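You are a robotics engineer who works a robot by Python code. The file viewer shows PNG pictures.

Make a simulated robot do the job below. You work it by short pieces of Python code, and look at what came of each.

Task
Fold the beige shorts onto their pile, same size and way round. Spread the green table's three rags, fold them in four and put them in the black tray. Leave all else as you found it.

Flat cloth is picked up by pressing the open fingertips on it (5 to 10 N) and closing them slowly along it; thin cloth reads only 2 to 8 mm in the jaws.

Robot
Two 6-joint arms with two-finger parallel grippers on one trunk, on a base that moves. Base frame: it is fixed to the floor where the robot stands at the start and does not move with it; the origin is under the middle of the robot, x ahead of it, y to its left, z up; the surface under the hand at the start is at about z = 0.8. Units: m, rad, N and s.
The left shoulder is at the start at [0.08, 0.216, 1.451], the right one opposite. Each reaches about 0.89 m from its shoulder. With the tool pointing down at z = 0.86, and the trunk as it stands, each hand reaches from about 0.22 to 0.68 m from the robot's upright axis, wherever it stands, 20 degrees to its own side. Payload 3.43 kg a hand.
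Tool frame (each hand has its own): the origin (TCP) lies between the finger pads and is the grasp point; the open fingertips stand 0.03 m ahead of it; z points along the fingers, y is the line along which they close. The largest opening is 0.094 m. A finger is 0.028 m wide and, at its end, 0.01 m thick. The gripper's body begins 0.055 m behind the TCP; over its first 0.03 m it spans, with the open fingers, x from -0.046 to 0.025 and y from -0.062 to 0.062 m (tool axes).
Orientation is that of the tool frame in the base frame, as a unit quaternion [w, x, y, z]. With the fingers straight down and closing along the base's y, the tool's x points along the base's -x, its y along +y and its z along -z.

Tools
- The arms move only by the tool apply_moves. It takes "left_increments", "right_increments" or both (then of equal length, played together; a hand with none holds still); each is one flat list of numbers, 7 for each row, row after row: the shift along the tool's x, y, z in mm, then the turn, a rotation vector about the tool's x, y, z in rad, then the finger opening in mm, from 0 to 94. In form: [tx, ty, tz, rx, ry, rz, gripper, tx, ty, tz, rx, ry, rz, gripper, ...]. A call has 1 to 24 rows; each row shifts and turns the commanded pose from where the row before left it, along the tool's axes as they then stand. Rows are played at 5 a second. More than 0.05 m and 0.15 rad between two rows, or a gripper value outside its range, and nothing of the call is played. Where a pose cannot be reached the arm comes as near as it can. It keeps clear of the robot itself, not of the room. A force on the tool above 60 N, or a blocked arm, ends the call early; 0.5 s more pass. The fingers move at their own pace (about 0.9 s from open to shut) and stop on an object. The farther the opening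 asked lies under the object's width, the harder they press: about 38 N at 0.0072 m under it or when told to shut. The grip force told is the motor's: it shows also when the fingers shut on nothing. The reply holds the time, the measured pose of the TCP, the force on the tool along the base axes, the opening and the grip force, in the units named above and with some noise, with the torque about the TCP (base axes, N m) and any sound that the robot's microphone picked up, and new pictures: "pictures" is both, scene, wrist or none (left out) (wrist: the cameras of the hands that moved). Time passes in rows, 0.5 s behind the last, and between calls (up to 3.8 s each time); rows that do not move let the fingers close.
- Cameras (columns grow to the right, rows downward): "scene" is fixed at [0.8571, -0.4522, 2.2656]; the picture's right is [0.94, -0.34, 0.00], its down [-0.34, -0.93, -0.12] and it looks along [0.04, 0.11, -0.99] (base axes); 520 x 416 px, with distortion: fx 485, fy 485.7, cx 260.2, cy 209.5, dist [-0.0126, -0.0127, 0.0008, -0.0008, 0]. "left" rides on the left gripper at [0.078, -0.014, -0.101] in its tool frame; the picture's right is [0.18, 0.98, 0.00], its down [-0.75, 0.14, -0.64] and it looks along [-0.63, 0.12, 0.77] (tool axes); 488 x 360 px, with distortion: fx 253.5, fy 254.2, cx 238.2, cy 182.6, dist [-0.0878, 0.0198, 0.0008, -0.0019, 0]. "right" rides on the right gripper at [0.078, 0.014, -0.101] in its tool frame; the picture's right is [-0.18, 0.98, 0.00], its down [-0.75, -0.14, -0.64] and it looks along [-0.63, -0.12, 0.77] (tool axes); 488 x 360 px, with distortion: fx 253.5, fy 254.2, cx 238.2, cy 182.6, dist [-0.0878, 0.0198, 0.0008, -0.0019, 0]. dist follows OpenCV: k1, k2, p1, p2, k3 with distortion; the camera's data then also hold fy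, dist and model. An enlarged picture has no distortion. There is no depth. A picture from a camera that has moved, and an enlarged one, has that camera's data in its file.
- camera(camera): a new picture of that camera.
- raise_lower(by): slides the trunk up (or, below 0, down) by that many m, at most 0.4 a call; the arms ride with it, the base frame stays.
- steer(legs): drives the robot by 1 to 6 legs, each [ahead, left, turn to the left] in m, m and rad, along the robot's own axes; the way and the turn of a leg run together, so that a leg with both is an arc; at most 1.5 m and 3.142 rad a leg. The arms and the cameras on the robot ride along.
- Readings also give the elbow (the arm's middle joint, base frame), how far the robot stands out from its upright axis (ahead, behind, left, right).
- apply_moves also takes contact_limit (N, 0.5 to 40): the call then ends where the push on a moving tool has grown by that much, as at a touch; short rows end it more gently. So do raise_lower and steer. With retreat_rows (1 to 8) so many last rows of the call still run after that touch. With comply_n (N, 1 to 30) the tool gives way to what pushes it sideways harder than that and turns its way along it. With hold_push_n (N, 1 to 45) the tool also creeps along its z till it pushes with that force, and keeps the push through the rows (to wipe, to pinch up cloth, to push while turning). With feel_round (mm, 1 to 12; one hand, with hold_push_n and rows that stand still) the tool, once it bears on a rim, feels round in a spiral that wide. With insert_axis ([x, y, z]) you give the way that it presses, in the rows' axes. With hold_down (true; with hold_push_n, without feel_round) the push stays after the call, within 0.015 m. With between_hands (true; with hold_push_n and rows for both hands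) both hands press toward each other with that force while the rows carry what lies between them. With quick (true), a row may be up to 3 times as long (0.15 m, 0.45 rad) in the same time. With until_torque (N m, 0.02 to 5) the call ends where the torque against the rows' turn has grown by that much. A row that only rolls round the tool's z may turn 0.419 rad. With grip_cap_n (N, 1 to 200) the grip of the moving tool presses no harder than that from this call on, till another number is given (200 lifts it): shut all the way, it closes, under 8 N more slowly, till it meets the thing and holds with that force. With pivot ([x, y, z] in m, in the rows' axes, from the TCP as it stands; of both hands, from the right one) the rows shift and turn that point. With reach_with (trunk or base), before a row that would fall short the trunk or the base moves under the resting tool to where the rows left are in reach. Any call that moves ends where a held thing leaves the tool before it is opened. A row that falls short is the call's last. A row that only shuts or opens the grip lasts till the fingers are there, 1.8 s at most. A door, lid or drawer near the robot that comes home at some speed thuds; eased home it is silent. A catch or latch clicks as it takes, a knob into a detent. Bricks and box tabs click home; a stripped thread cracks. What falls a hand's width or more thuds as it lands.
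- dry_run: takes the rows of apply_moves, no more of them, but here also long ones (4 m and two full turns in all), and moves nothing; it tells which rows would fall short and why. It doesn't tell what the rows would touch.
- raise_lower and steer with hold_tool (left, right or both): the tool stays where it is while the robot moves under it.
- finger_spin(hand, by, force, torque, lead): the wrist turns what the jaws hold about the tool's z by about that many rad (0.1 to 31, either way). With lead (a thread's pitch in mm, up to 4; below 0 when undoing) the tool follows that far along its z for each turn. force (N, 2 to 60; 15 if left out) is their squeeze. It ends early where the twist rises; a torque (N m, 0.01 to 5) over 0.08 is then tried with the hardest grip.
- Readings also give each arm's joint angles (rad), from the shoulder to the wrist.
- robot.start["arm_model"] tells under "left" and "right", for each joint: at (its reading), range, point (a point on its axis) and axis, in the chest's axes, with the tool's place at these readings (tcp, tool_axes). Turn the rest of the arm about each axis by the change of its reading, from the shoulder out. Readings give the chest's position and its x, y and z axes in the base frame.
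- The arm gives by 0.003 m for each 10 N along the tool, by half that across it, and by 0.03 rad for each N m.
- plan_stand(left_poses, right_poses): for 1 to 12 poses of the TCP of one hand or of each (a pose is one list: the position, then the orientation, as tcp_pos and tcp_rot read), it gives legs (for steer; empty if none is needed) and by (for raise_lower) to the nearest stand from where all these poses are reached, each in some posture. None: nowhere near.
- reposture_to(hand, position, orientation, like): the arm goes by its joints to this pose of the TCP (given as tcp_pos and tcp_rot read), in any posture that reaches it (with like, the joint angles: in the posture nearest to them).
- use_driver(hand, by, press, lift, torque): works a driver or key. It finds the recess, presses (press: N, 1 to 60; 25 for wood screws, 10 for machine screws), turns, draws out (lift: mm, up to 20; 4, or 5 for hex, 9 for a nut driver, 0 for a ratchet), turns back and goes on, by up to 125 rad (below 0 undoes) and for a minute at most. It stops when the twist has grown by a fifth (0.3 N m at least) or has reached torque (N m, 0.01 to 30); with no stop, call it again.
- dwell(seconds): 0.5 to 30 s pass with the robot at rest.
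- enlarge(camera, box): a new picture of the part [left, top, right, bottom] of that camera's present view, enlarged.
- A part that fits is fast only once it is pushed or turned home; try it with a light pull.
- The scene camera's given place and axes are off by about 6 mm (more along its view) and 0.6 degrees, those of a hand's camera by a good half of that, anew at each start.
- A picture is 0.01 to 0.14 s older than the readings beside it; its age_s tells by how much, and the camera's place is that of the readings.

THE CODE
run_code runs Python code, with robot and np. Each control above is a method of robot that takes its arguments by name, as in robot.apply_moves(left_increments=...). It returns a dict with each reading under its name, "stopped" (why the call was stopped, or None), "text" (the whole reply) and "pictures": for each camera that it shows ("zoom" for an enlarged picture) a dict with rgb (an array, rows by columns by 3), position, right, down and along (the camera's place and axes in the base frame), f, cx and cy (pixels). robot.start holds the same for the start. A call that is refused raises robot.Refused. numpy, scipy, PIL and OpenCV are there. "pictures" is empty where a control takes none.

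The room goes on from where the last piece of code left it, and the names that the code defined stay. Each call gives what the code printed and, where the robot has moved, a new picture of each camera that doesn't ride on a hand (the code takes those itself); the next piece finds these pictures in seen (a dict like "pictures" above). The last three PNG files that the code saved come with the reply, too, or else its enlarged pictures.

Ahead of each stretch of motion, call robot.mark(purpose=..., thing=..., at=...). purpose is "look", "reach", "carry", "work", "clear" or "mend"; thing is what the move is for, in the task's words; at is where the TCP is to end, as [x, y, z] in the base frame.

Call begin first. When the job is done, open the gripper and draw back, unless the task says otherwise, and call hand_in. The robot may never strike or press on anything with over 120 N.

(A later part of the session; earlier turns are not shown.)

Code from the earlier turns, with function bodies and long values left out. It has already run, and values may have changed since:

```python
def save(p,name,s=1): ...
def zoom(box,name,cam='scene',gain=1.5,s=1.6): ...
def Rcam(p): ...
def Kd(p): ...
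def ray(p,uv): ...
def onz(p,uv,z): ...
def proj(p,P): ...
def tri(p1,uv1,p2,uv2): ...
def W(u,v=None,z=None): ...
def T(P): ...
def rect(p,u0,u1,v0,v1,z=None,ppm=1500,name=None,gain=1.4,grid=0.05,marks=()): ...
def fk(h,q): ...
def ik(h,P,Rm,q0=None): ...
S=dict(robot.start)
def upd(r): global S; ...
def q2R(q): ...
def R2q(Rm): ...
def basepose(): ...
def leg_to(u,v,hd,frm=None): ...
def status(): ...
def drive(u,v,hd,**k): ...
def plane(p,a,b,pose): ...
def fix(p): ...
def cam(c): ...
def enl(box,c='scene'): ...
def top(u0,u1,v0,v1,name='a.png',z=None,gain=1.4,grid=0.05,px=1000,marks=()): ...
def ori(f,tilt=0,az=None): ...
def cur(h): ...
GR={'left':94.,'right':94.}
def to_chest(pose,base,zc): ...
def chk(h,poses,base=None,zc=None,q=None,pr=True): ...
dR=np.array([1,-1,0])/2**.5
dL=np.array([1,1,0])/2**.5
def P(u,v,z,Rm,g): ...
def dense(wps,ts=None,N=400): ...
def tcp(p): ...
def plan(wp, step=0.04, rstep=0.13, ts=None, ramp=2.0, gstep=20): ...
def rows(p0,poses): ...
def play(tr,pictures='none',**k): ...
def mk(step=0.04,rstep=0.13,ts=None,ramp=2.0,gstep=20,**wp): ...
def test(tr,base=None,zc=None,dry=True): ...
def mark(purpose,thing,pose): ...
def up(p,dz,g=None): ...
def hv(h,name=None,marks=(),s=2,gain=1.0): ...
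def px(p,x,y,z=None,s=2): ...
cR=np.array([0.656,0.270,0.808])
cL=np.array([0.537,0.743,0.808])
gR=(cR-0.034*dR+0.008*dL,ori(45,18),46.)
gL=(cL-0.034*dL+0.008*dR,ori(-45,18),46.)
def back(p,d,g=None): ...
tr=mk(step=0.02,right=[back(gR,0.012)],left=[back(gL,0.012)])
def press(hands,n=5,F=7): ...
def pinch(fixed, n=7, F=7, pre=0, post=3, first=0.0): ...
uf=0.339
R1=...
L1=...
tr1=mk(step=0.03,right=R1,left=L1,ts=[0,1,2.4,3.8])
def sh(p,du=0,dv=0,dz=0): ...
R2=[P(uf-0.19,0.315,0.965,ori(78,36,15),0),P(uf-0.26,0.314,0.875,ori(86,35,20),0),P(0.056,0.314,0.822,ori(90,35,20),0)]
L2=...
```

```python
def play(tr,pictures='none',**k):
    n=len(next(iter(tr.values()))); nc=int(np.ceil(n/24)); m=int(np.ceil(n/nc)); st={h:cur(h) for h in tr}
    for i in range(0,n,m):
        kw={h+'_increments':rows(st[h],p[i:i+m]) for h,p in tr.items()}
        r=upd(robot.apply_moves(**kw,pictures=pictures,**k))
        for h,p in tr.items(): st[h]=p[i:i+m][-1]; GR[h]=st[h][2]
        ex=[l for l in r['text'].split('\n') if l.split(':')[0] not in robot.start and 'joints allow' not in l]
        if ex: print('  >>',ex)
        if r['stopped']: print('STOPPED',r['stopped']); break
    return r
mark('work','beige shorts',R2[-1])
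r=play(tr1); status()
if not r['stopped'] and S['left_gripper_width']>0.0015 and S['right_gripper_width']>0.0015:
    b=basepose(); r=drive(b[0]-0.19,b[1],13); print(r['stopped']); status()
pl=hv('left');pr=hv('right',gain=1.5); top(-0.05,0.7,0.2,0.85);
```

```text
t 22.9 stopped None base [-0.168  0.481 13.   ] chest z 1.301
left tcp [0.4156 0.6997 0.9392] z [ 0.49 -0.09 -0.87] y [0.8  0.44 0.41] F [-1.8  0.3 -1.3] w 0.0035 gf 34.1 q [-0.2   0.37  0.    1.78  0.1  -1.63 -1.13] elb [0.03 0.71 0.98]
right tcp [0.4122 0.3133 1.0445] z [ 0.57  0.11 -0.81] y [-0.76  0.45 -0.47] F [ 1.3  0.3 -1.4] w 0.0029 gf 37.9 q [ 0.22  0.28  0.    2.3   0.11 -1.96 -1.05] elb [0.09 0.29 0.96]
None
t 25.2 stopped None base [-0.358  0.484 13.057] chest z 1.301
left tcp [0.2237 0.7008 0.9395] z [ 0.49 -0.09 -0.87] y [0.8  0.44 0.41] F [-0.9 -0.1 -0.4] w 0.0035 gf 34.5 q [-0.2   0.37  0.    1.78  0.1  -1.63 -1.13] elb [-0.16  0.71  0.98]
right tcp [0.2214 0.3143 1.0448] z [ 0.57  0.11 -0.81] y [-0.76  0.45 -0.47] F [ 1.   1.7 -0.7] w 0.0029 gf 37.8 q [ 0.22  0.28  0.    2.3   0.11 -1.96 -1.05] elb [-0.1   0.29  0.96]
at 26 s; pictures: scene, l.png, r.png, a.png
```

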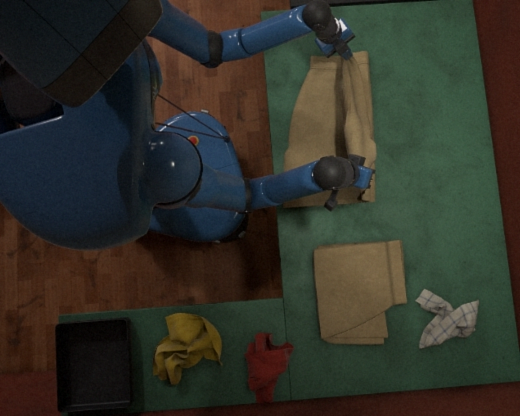

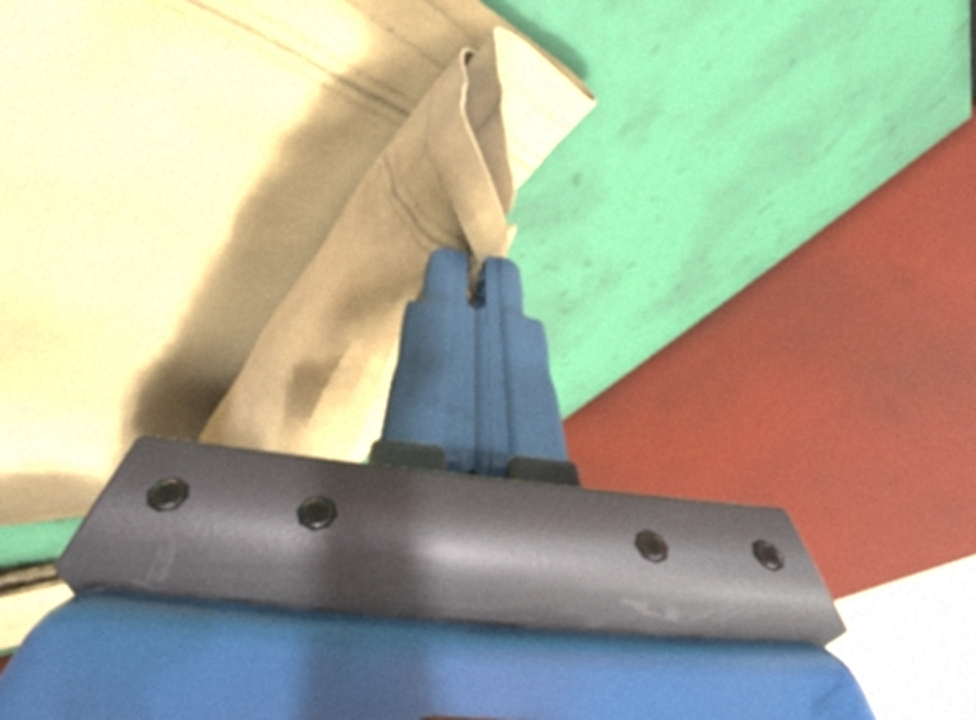

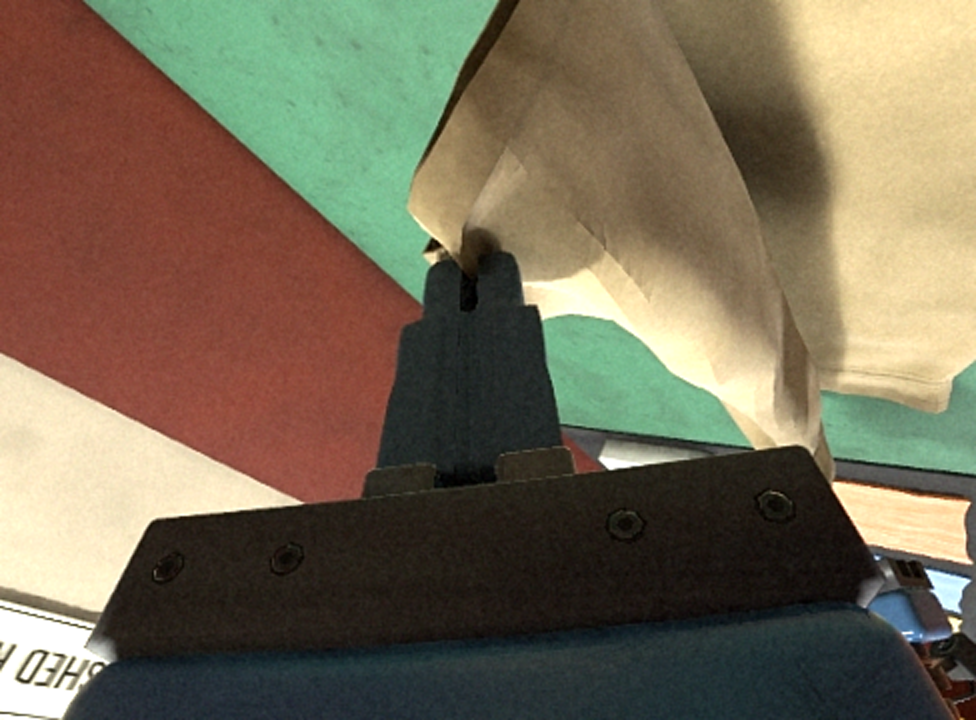

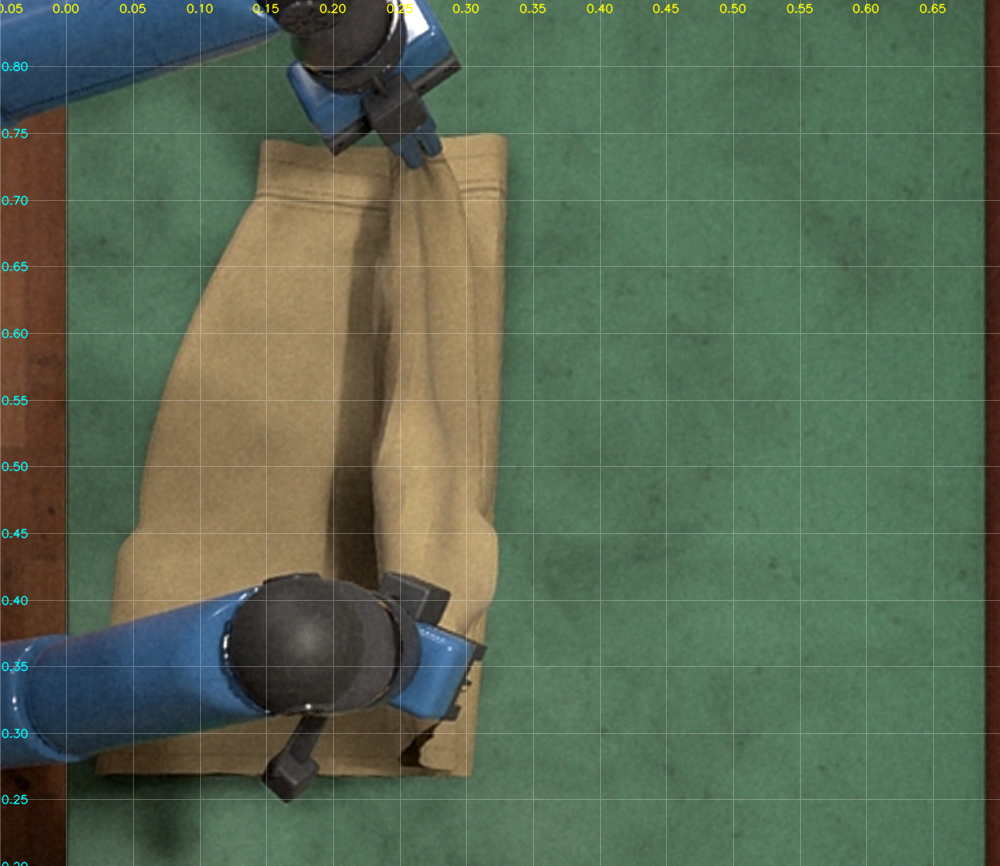

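```python
R2=[P(uf-0.185,0.314,0.965,ori(76,36,15),0),P(uf-0.255,0.312,0.875,ori(84,35,20),0),P(0.056,0.311,0.824,ori(88,35,20),0)]
L2=[P(uf-0.12,0.699,0.887,ori(-76,32,-15),0),P(uf-0.148,0.70,0.85,ori(-84,34,-20),0),P(0.178,0.701,0.824,ori(-88,35,-20),0)]
tr2=mk(step=0.03,right=R2,left=L2,ts=[0,1.4,2.8,3.8]); test(tr2)
r=play(tr2); status()
pl=hv('left');pr=hv('right',gain=1.5); top(-0.05,0.5,0.2,0.85);
```

```text
right 11 rows; ik err 0.0000 margin 0.05 dq 0.10 elbow z 0.94 bad [] q [ 0.39 -0.54  2.37  0.3  -1.3  -1.71]
left 11 rows; ik err 0.0000 margin 0.39 dq 0.06 elbow z 0.94 bad [] q [-0.14  0.09  1.82  0.25 -1.36 -1.61]
right hand would fall short: row 9, 10, 11 (row 9: the arm would meet the robot's body; short by 0.005 m and 0.0 rad; no clear posture reaches the last pose from here; it does with the base -0.071 m ahead and 0.071 to the left; it does with the tool turned by [-0.192, -0.122, -0.14] rad about the base axes; with reach_with the robot looks for a place from which the rows are in reach)
  >> ["right hand out of reach, approached as far as the arm can: row 9 (row 9: the arm would meet the robot's body; short by 0.005 m and 0.0 rad)"]
t 28.0 stopped None base [-0.358  0.484 13.057] chest z 1.301
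left tcp [0.1706 0.7063 0.8658] z [ 0.53 -0.2  -0.82] y [0.85 0.13 0.51] F [-0.6 -0.9  0.1] w 0.0032 gf 34.0 q [-0.13  0.13  0.    1.83  0.25 -1.42 -1.56] elb [-0.24  0.72  0.95]
right tcp [0.0593 0.3061 0.8859] z [ 0.54  0.2  -0.82] y [-0.84  0.14 -0.52] F [ 0.3  2.4 -0.2] w 0.0029 gf 37.4 q [ 0.36 -0.45  0.    2.44  0.27 -1.44 -1.58] elb [-0.35  0.3   0.96]
at 28 s; pictures: scene, l.png, r.png, a.png
```

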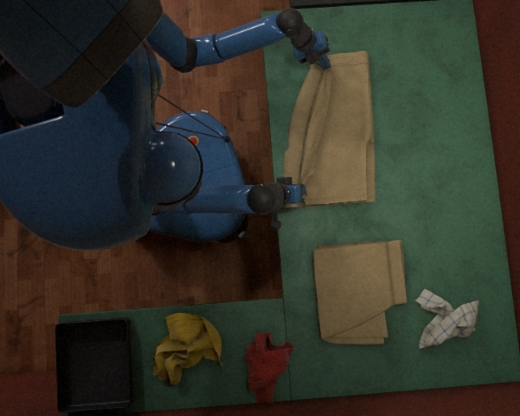

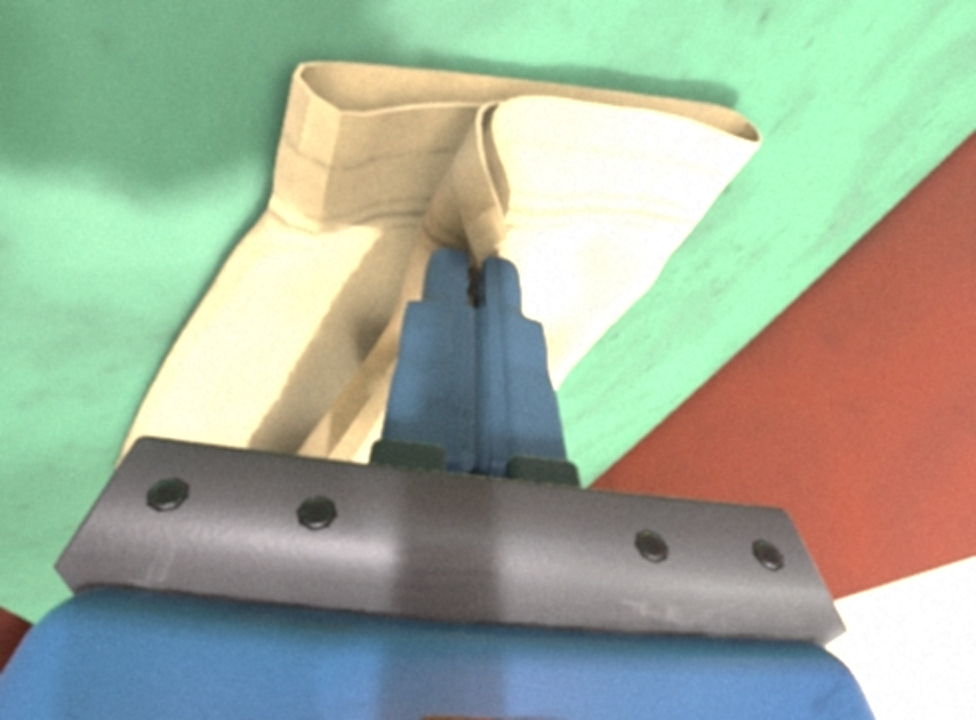

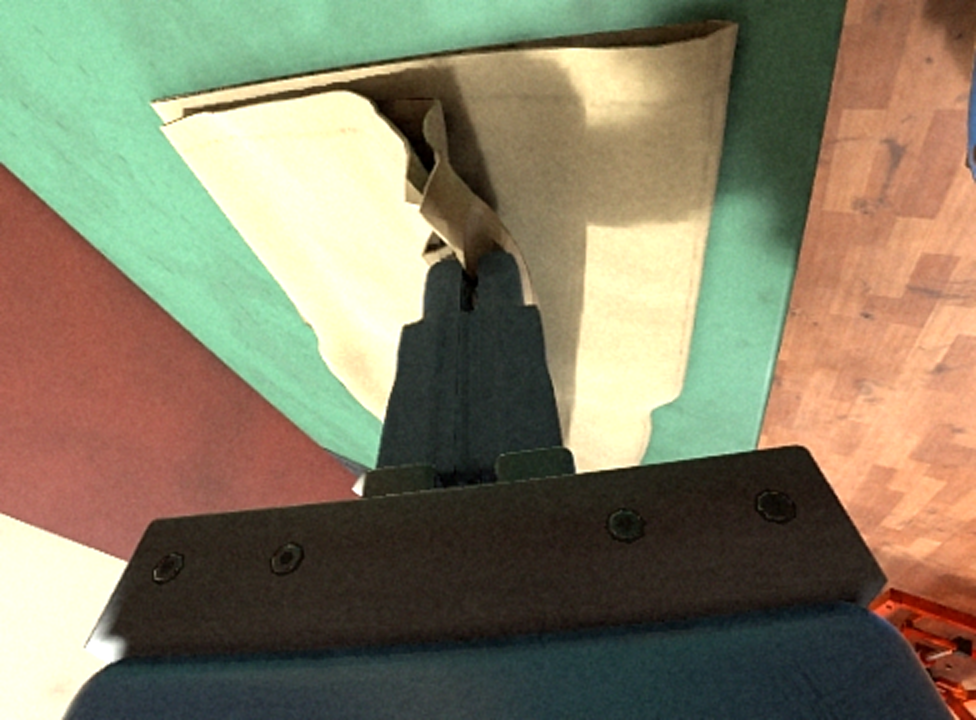

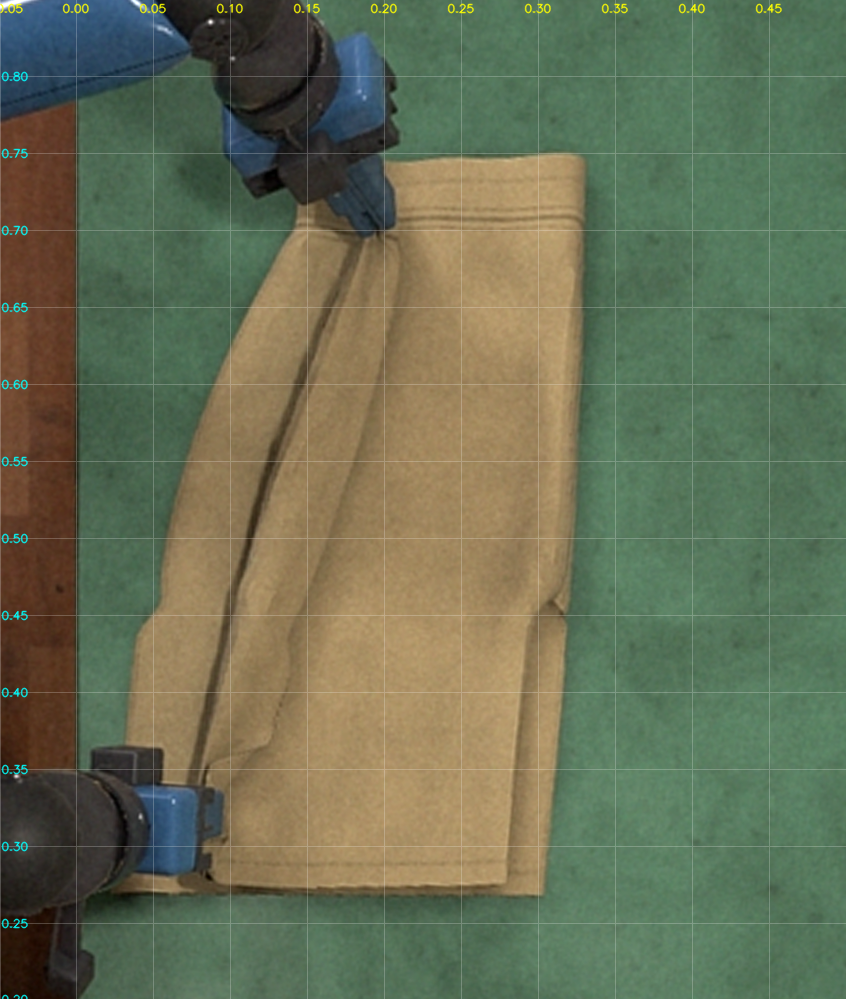

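```python
def ok(tr,pr=True):
    n=len(next(iter(tr.values()))); k=int(np.ceil(n/24))
    t=robot.dry_run(**{h+'_increments':rows(cur(h),p[::-1][::k][::-1]) for h,p in tr.items()})['text']
    good=t.strip().startswith('every row is in reach')
    ez=min(chk(h,p[::3]+p[-1:],pr=False)[0][:,3].min() for h,p in tr.items())
    if not good: print('DRY',n,t)
    if ez<0.88: print('elbow low',ez); good=False
    return good
class Halt(Exception): pass
def go(tr,**k):
    if not ok(tr): raise Halt('not reachable')
    r=play(tr,**k)
    if r['stopped'] and not k.get('contact_limit'): status(); raise Halt(r['stopped'])
    return r
def cat(*trs): return {h:sum([t[h] for t in trs],[]) for h in trs[0]}
def hold(tr,n=1,g=None): return {h:[(p[-1][0],p[-1][1],p[-1][2] if g is None else float(g[h] if isinstance(g,dict) else g))]*n for h,p in tr.items()}
def nxt(tr,step=0.04,rstep=0.13,ts=None,ramp=2.0,gstep=20,**wp): return plan({h:[tr[h][-1]]+list(w) for h,w in wp.items()},step,rstep,ts,ramp,gstep)
t1=mk(step=0.02,right=[P(0.076,0.311,0.826,ori(86,28,15),0)],left=[P(0.184,0.70,0.826,ori(-86,32,-20),0)])
t2=hold(t1,1,g=28)
print(ok(cat(t1,t2)))
go(cat(t1,t2)); status()
pl=hv('left');pr=hv('right',gain=1.2); top(-0.05,0.5,0.2,0.85);
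```

```text
True
t 30.7 stopped None base [-0.358  0.484 13.057] chest z 1.301
left tcp [0.1683 0.7053 0.8512] z [ 0.49 -0.18 -0.85] y [0.87 0.12 0.48] F [-0.7  1.   0.3] w 0.0281 gf 0.0 q [-0.14  0.14  0.    1.8   0.23 -1.43 -1.56] elb [-0.24  0.72  0.95]
right tcp [0.0632 0.3071 0.8524] z [ 0.46  0.12 -0.88] y [-0.89  0.1  -0.45] F [-1.   1.4  2.6] w 0.0278 gf 0.1 q [ 0.26 -0.41  0.    2.35  0.14 -1.46 -1.51] elb [-0.34  0.29  0.95]
at 32 s; pictures: scene, l.png, r.png, a.png
```

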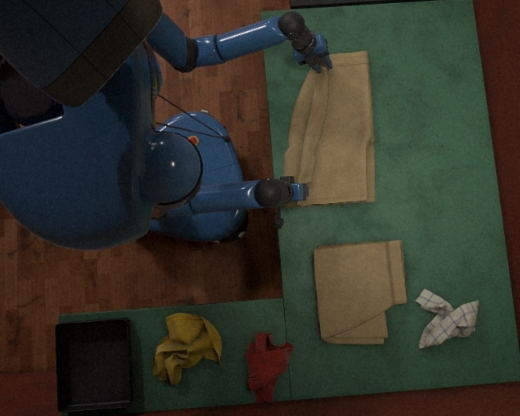

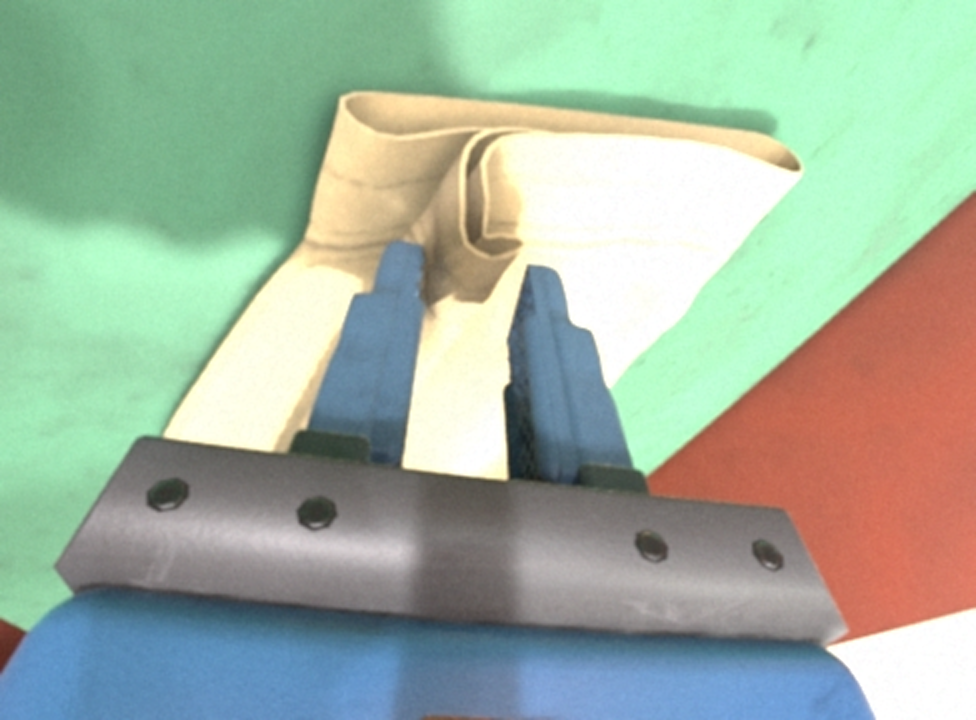

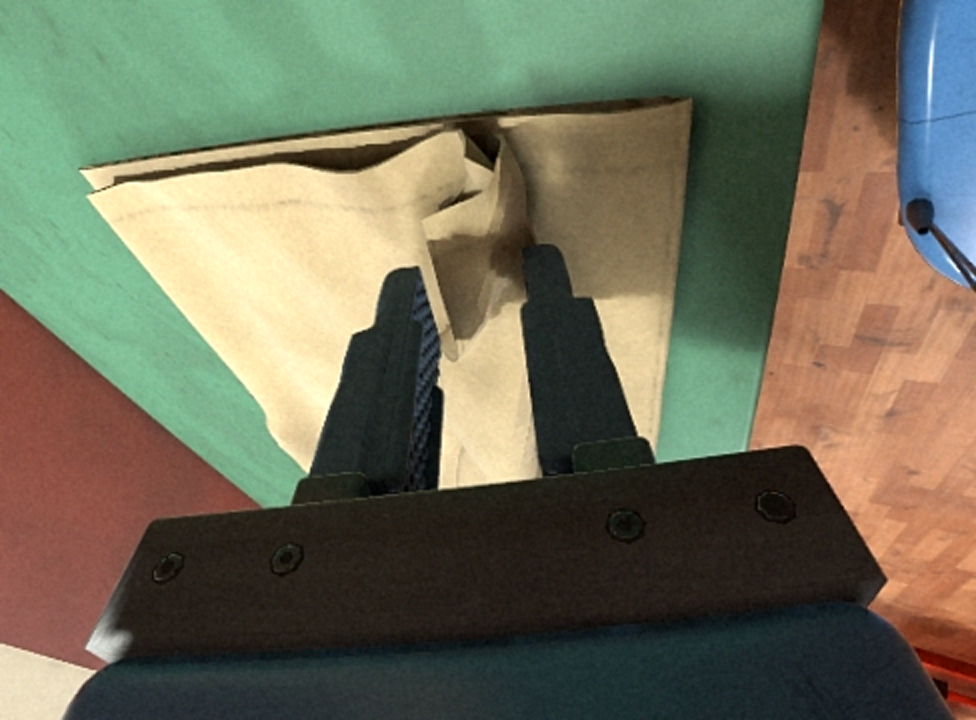

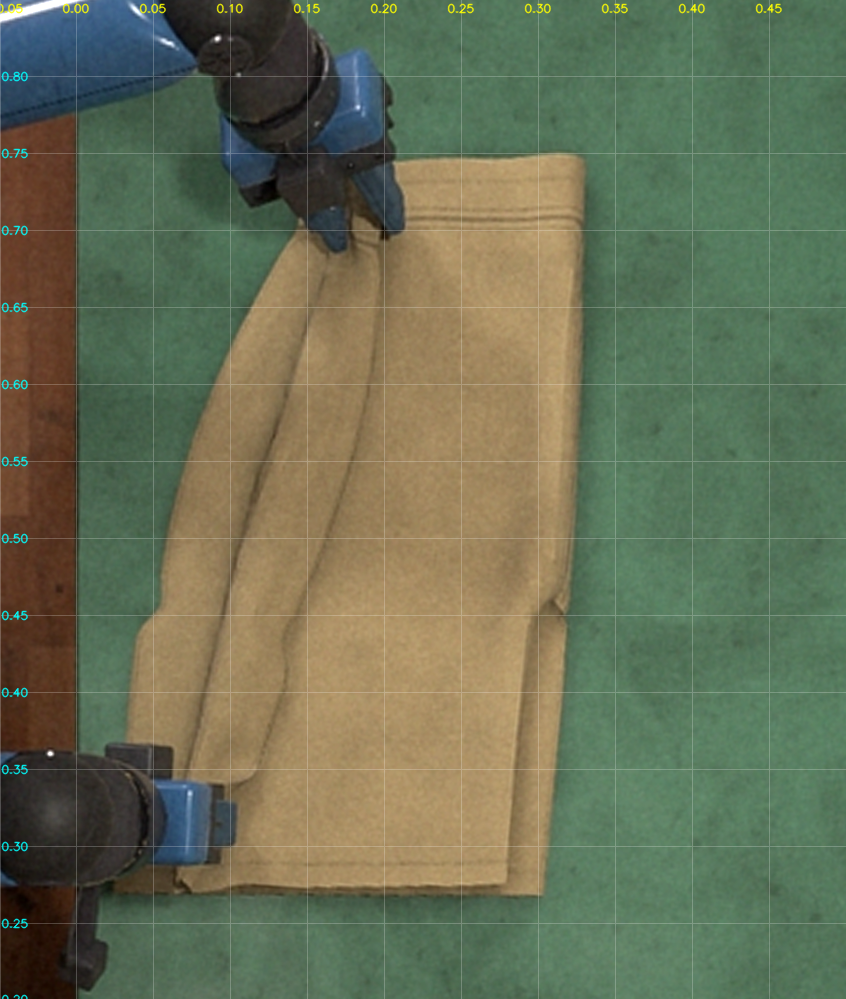

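```python
status()
mark('clear','beige shorts',[0.015,0.315,0.90])
t1=mk(step=0.02,right=[P(0.045,0.315,0.823,ori(86,19,15),28),P(0.012,0.317,0.823,ori(86,11,15),28),P(0.005,0.32,0.875,ori(86,11,15),28)],
      left=[P(0.152,0.703,0.823,ori(-84,22,-20),28),P(0.118,0.708,0.823,ori(-82,13,-20),28),P(0.105,0.705,0.875,ori(-82,13,-20),28)],ts=[0,1,2,3.3])
go(t1); status()
pl=hv('left');pr=hv('right',gain=1.2); top(-0.05,0.5,0.2,0.85);
```

```text
t 30.7 stopped None base [-0.358  0.484 13.057] chest z 1.301
left tcp [0.1683 0.7053 0.8512] z [ 0.49 -0.18 -0.85] y [0.87 0.12 0.48] F [-0.7  1.   0.3] w 0.0281 gf 0.0 q [-0.14  0.14  0.    1.8   0.23 -1.43 -1.56] elb [-0.24  0.72  0.95]
right tcp [0.0632 0.3071 0.8524] z [ 0.46  0.12 -0.88] y [-0.89  0.1  -0.45] F [-1.   1.4  2.6] w 0.0278 gf 0.1 q [ 0.26 -0.41  0.    2.35  0.14 -1.46 -1.51] elb [-0.34  0.29  0.95]
t 34.4 stopped None base [-0.358  0.484 13.057] chest z 1.301
left tcp [0.0991 0.7074 0.9043] z [ 0.22 -0.08 -0.97] y [0.97 0.15 0.2 ] F [-0.4  1.3 -1.7] w 0.0281 gf 0.0 q [-0.19  0.18  0.    2.    0.1  -1.97 -1.43] elb [-0.23  0.71  0.95]
right tcp [-9.000e-04  3.191e-01  9.029e-01] z [ 0.18  0.05 -0.98] y [-0.98  0.07 -0.18] F [-0.4  1.4 -0.4] w 0.0278 gf 0.1 q [ 0.12 -0.34  0.    2.54  0.03 -2.01 -1.37] elb [-0.31  0.28  0.95]
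at 34 s; pictures: scene, l.png, r.png, a.png
```

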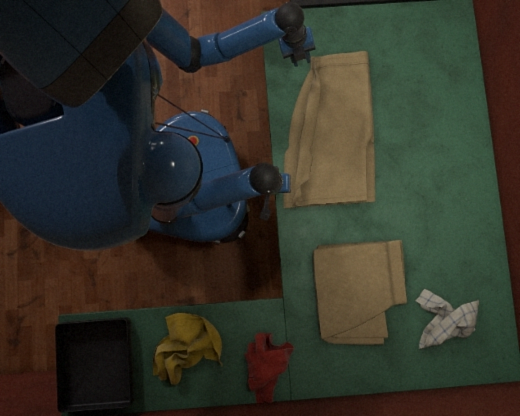

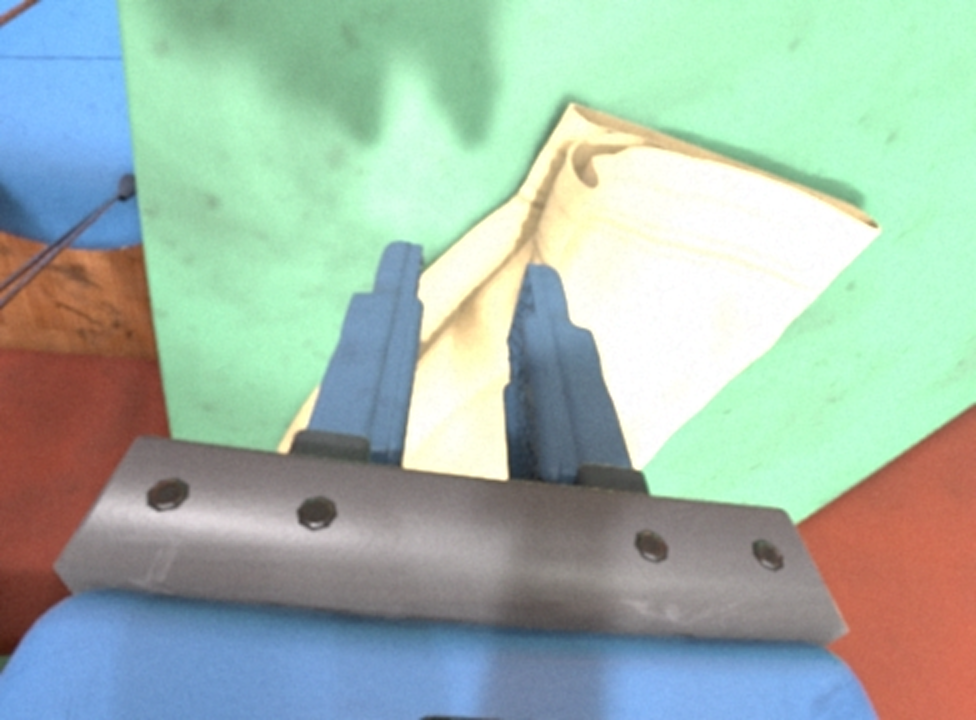

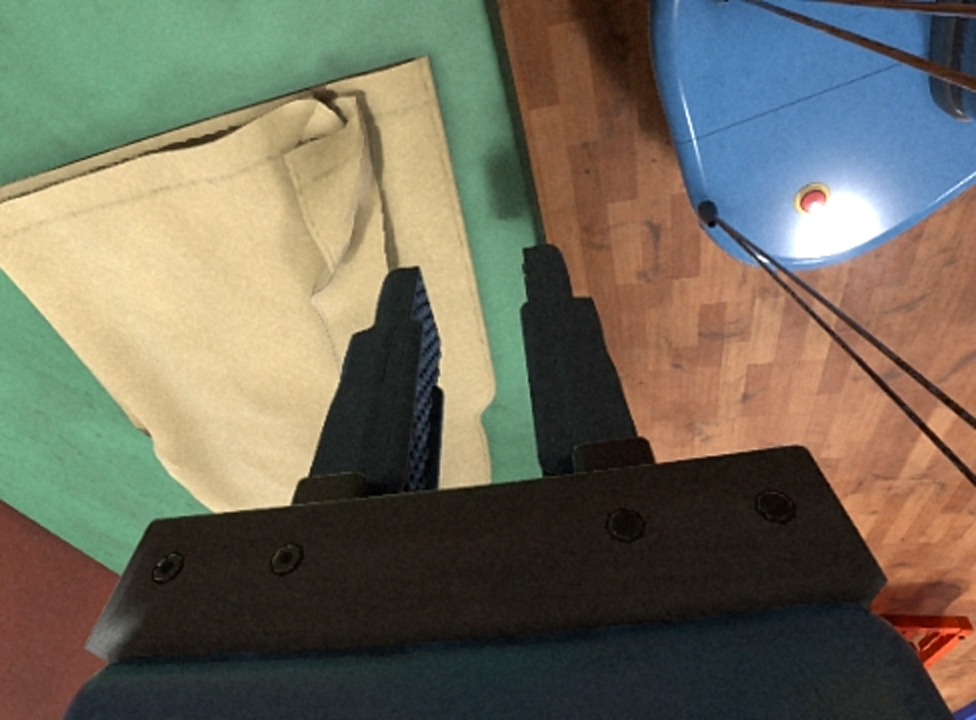

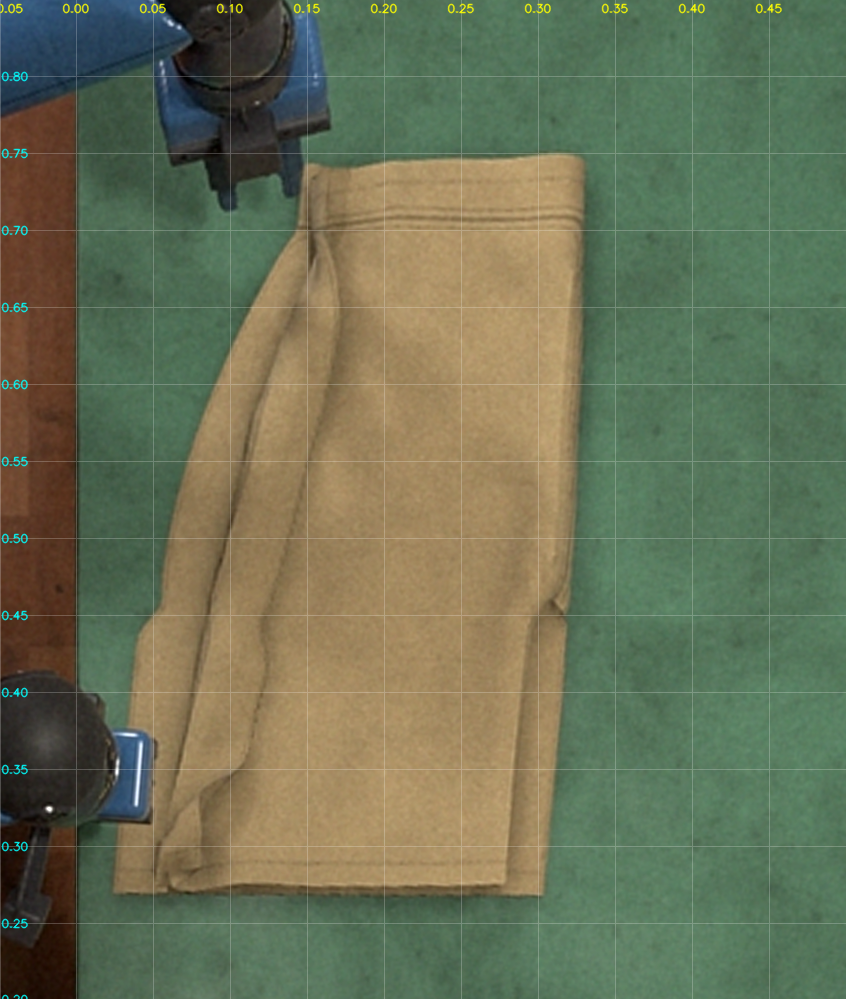

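```python
def spread(fixed,g1=94,n=8,F=4,pre=3):
    kw={}
    for h,sg in fixed.items():
        g0=GR[h]; rw=[0,0,0,0,0,0,g0]*pre
        for i in range(n): rw+=[0,-sg*(g1-g0)/2/n,0,0,0,0,g0+(g1-g0)*(i+1)/n]
        kw[h+'_increments']=rw; GR[h]=float(g1)
    r=upd(robot.apply_moves(**kw,hold_push_n=F,pictures='none'))
    print('  >>',r['stopped'],[l for l in r['text'].split('\n') if l.split(':')[0] not in robot.start and 'joints allow' not in l]); return r
sR=P(0.134,0.352,0.813,ori(80),4); sL=P(0.176,0.555,0.813,ori(-100),4)
t1=mk(step=0.03,right=[P(0.085,0.34,0.862,ori(83,7,10),10),P(0.132,0.352,0.835,ori(80,1,10),4),sR],left=[P(0.145,0.62,0.862,ori(-92,6,-20),10),P(0.175,0.558,0.835,ori(-100,1,-20),4),sL])
test(t1)
mark('mend','beige shorts',sR)
go(t1); status()
pl=hv('left');pr=hv('right',gain=1.2)
```

```text
right 8 rows; ik err 0.0142 margin 0.00 dq 0.12 elbow z 0.94 bad [0, 1, 2, 3, 4, 5, 6, 7] q [ 0.07  0.08  1.94  0.   -2.01 -1.23]
left 8 rows; ik err 0.0000 margin 0.03 dq 0.13 elbow z 0.95 bad [] q [-0.53  0.52  1.3  -0.   -1.82 -1.44]
right hand would fall short: row 1, 2, 3, 4, 5, 6 (row 1: joint 3, 5 at its end (1 is at the shoulder); short by 0.011 m and 0.017 rad; the last pose is in reach with the trunk moved by 0.05 m; with reach_with the robot looks for a place from which the rows are in reach)
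DRY 8 right hand would fall short: row 1, 2, 3, 4, 5, 6 (row 1: joint 3, 5 at its end (1 is at the shoulder); short by 0.011 m and 0.017 rad; the last pose is in reach with the trunk moved by 0.05 m; with reach_with the robot looks for a place from which the rows are in reach)
Traceback (most recent call last):
  File "code21", line 14, in <module>
    go(t1); status()
    ~~^^^^
  File "code19", line 12, in go
    if not ok(tr): raise Halt('not reachable')
                   ^^^^^^^^^^^^^^^^^^^^^^^^^^^
Halt: not reachable
at 34 s; pictures: scene
```

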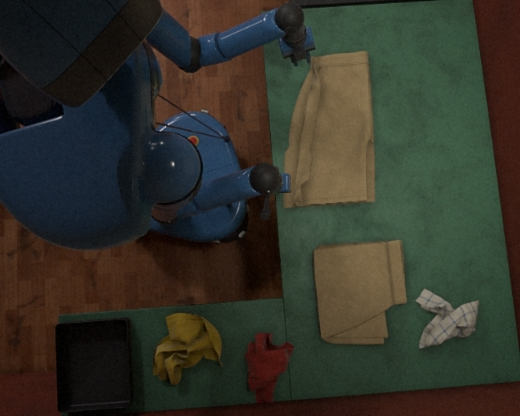

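```python
r=upd(robot.raise_lower(by=0.11))
t1=mk(step=0.035,right=[P(0.126,0.35,0.86,ori(80,1,10),4),sR],left=[P(0.17,0.568,0.86,ori(-99,1,-20),4),sL])
go(t1); status()
pl=hv('left');pr=hv('right',gain=1.2)
```

```text
t 38.6 stopped None base [-0.358  0.484 13.057] chest z 1.4112
left tcp [0.1751 0.5554 0.8426] z [-0.  0. -1.] y [ 0.98 -0.17 -0.  ] F [-0.3  0.2  1.1] w 0.0046 gf 0.0 q [-0.52  0.53  0.    0.94 -0.   -1.48 -1.45] elb [-0.12  0.65  1.12]
right tcp [0.1342 0.3525 0.844 ] z [ 0.  0. -1.] y [-0.98  0.18 -0.  ] F [ 0.7  1.  -0.1] w 0.0038 gf 0.1 q [ 0.06  0.03  0.    1.65  0.   -1.68 -1.22] elb [-0.18  0.3   1.05]
at 39 s; pictures: scene, l.png, r.png
```

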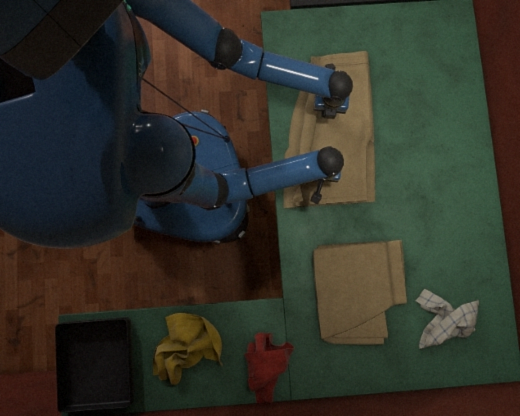

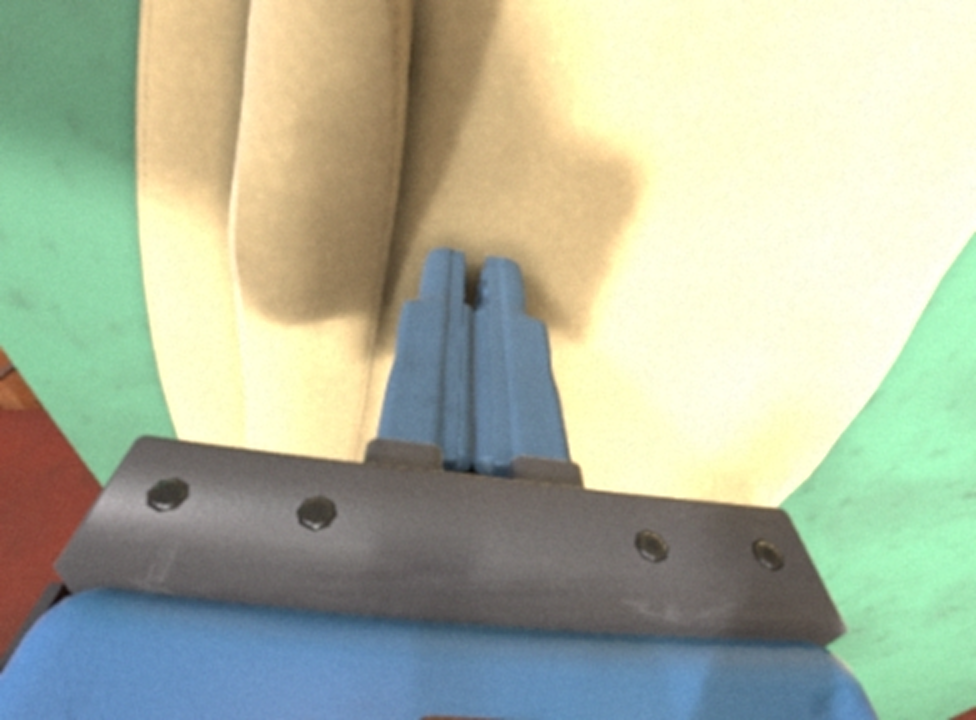

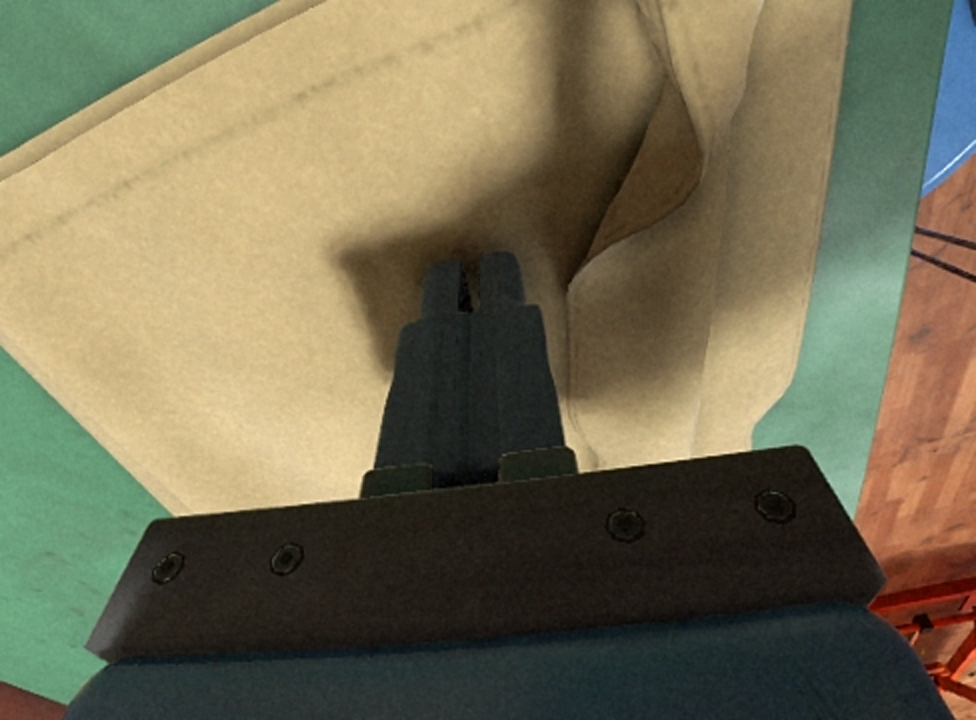

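```python
spread({'right':-1,'left':+1},pre=4,F=4); status()
print(cur('left')[0],cur('right')[0])
pl=hv('left');pr=hv('right',gain=1.2); top(-0.05,0.5,0.2,0.85);
```

```text
>> None []
t 41.4 stopped None base [-0.358  0.484 13.057] chest z 1.4113
left tcp [0.1307 0.5625 0.8355] z [-0.01  0.   -1.  ] y [ 0.98 -0.18 -0.01] F [0.3 1.2 2.5] w 0.094 gf 0.0 q [-0.54  0.37  0.    1.17  0.   -1.55 -1.44] elb [-0.17  0.66  1.09]
right tcp [0.0904 0.3608 0.8352] z [ 0.01  0.   -1.  ] y [-0.98  0.18 -0.01] F [3.2 1.4 4.4] w 0.0934 gf 0.0 q [ 0.01 -0.08  0.    1.74  0.   -1.66 -1.18] elb [-0.22  0.29  1.05]
[0.13048524 0.56256841 0.8055006 ] [0.09060279 0.36092799 0.80520102]
at 42 s; pictures: scene, l.png, r.png, a.png
```

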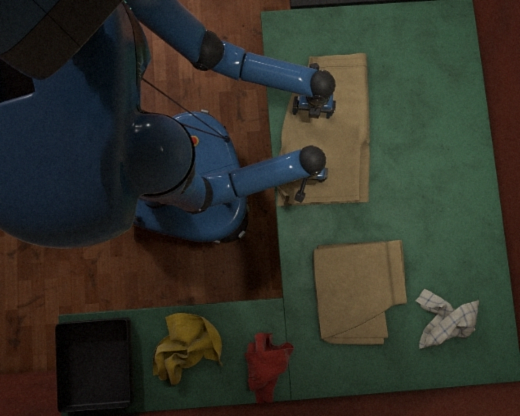

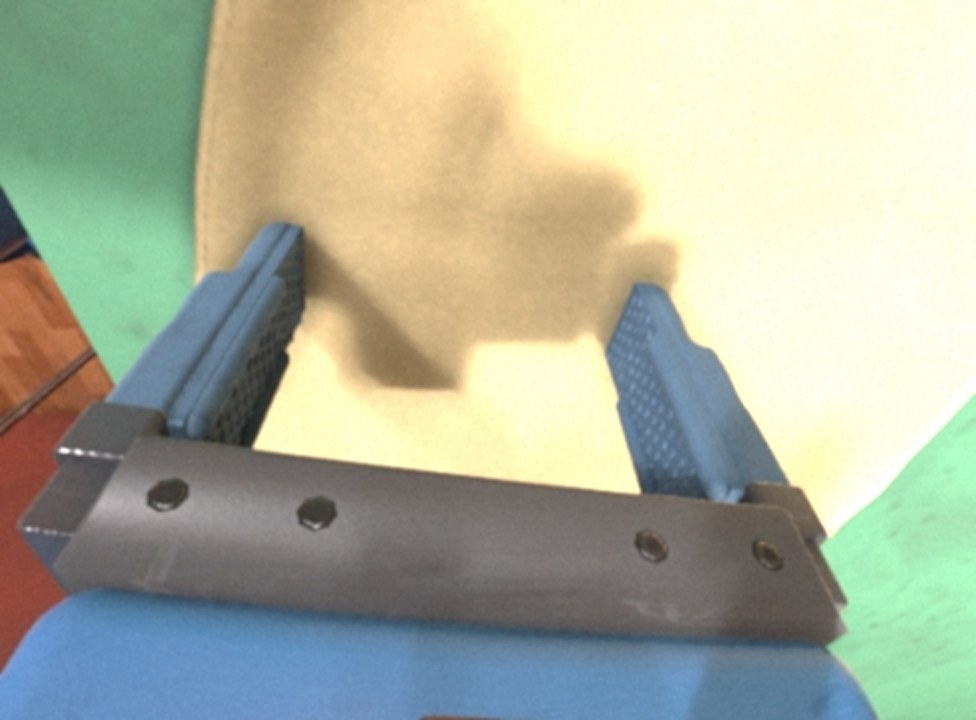

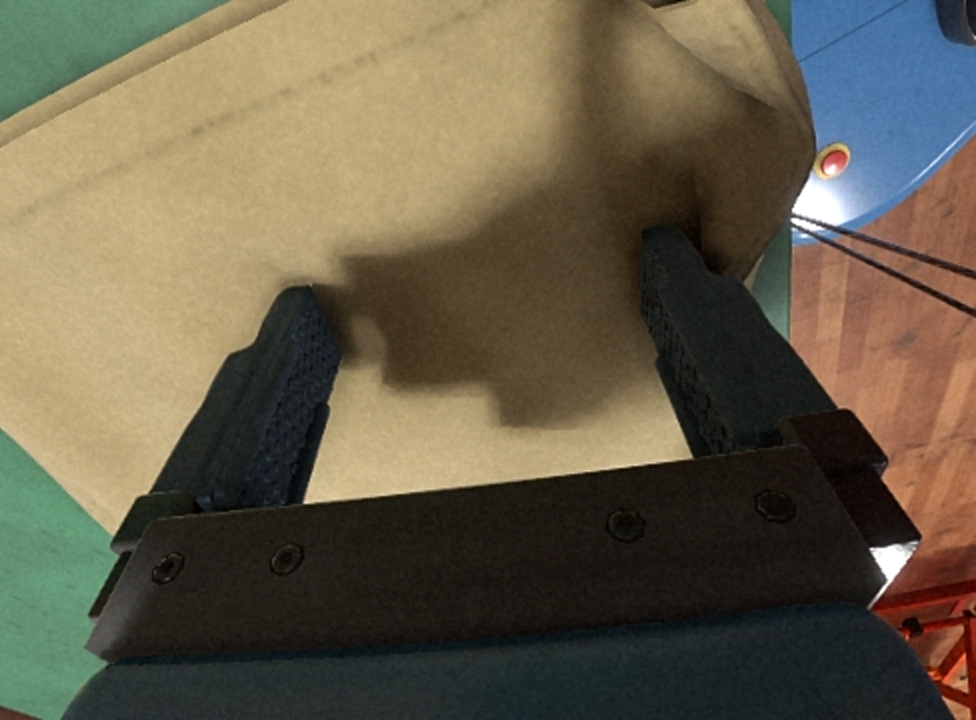

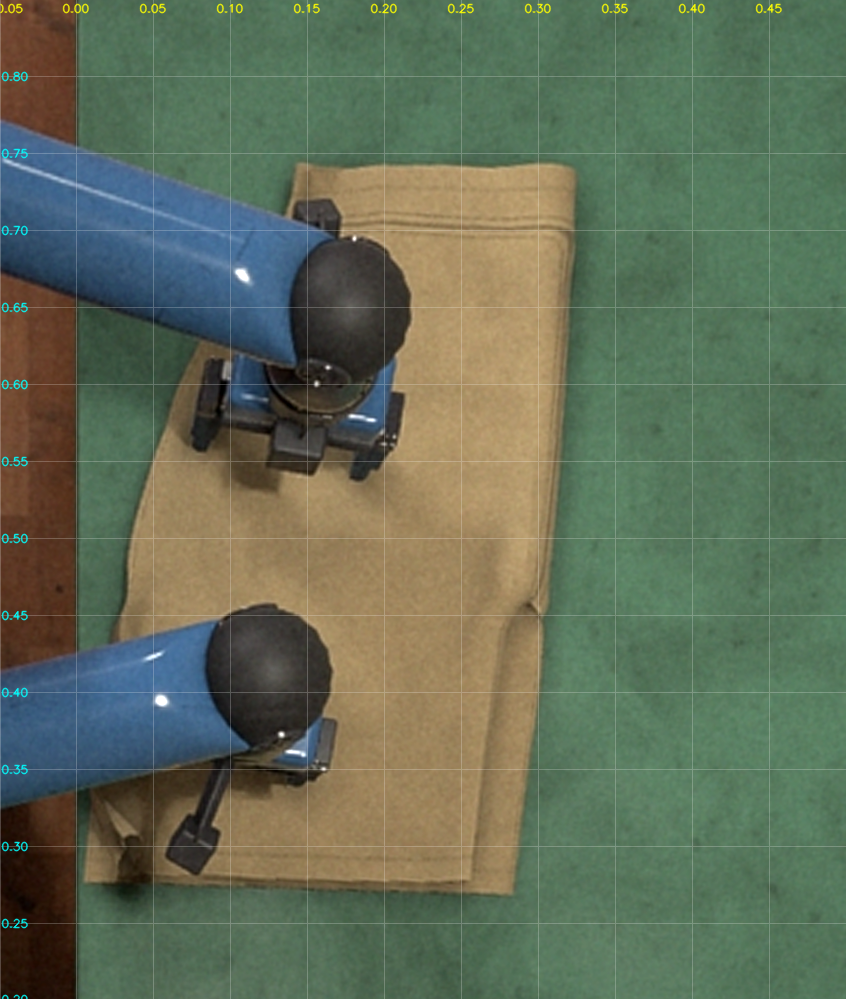

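```python
mark('mend','beige shorts',[0.09,0.293,0.84])
t1=mk(step=0.025,right=[P(0.095,0.352,0.835,ori(82),80),P(0.10,0.315,0.84,ori(88),50),P(0.092,0.293,0.825,ori(90),30)])
go(t1); status()
pr=hv('right',gain=1.2); top(-0.05,0.35,0.2,0.5);
```

```text
t 43.2 stopped None base [-0.358  0.484 13.057] chest z 1.4112
left tcp [0.131  0.5625 0.8354] z [-0.01  0.   -1.  ] y [ 0.98 -0.18 -0.01] F [-0.2  1.3  2.8] w 0.094 gf 0.1 q [-0.54  0.37  0.    1.17  0.   -1.55 -1.44] elb [-0.17  0.66  1.09]
right tcp [0.0913 0.2923 0.8535] z [-0.01 -0.   -1.  ] y [-1.   -0.    0.01] F [0.9 1.6 0.8] w 0.0299 gf 0.1 q [ 0.21 -0.09  0.    1.82 -0.   -1.73 -1.56] elb [-0.23  0.29  1.05]
at 43 s; pictures: scene, r.png, a.png
```

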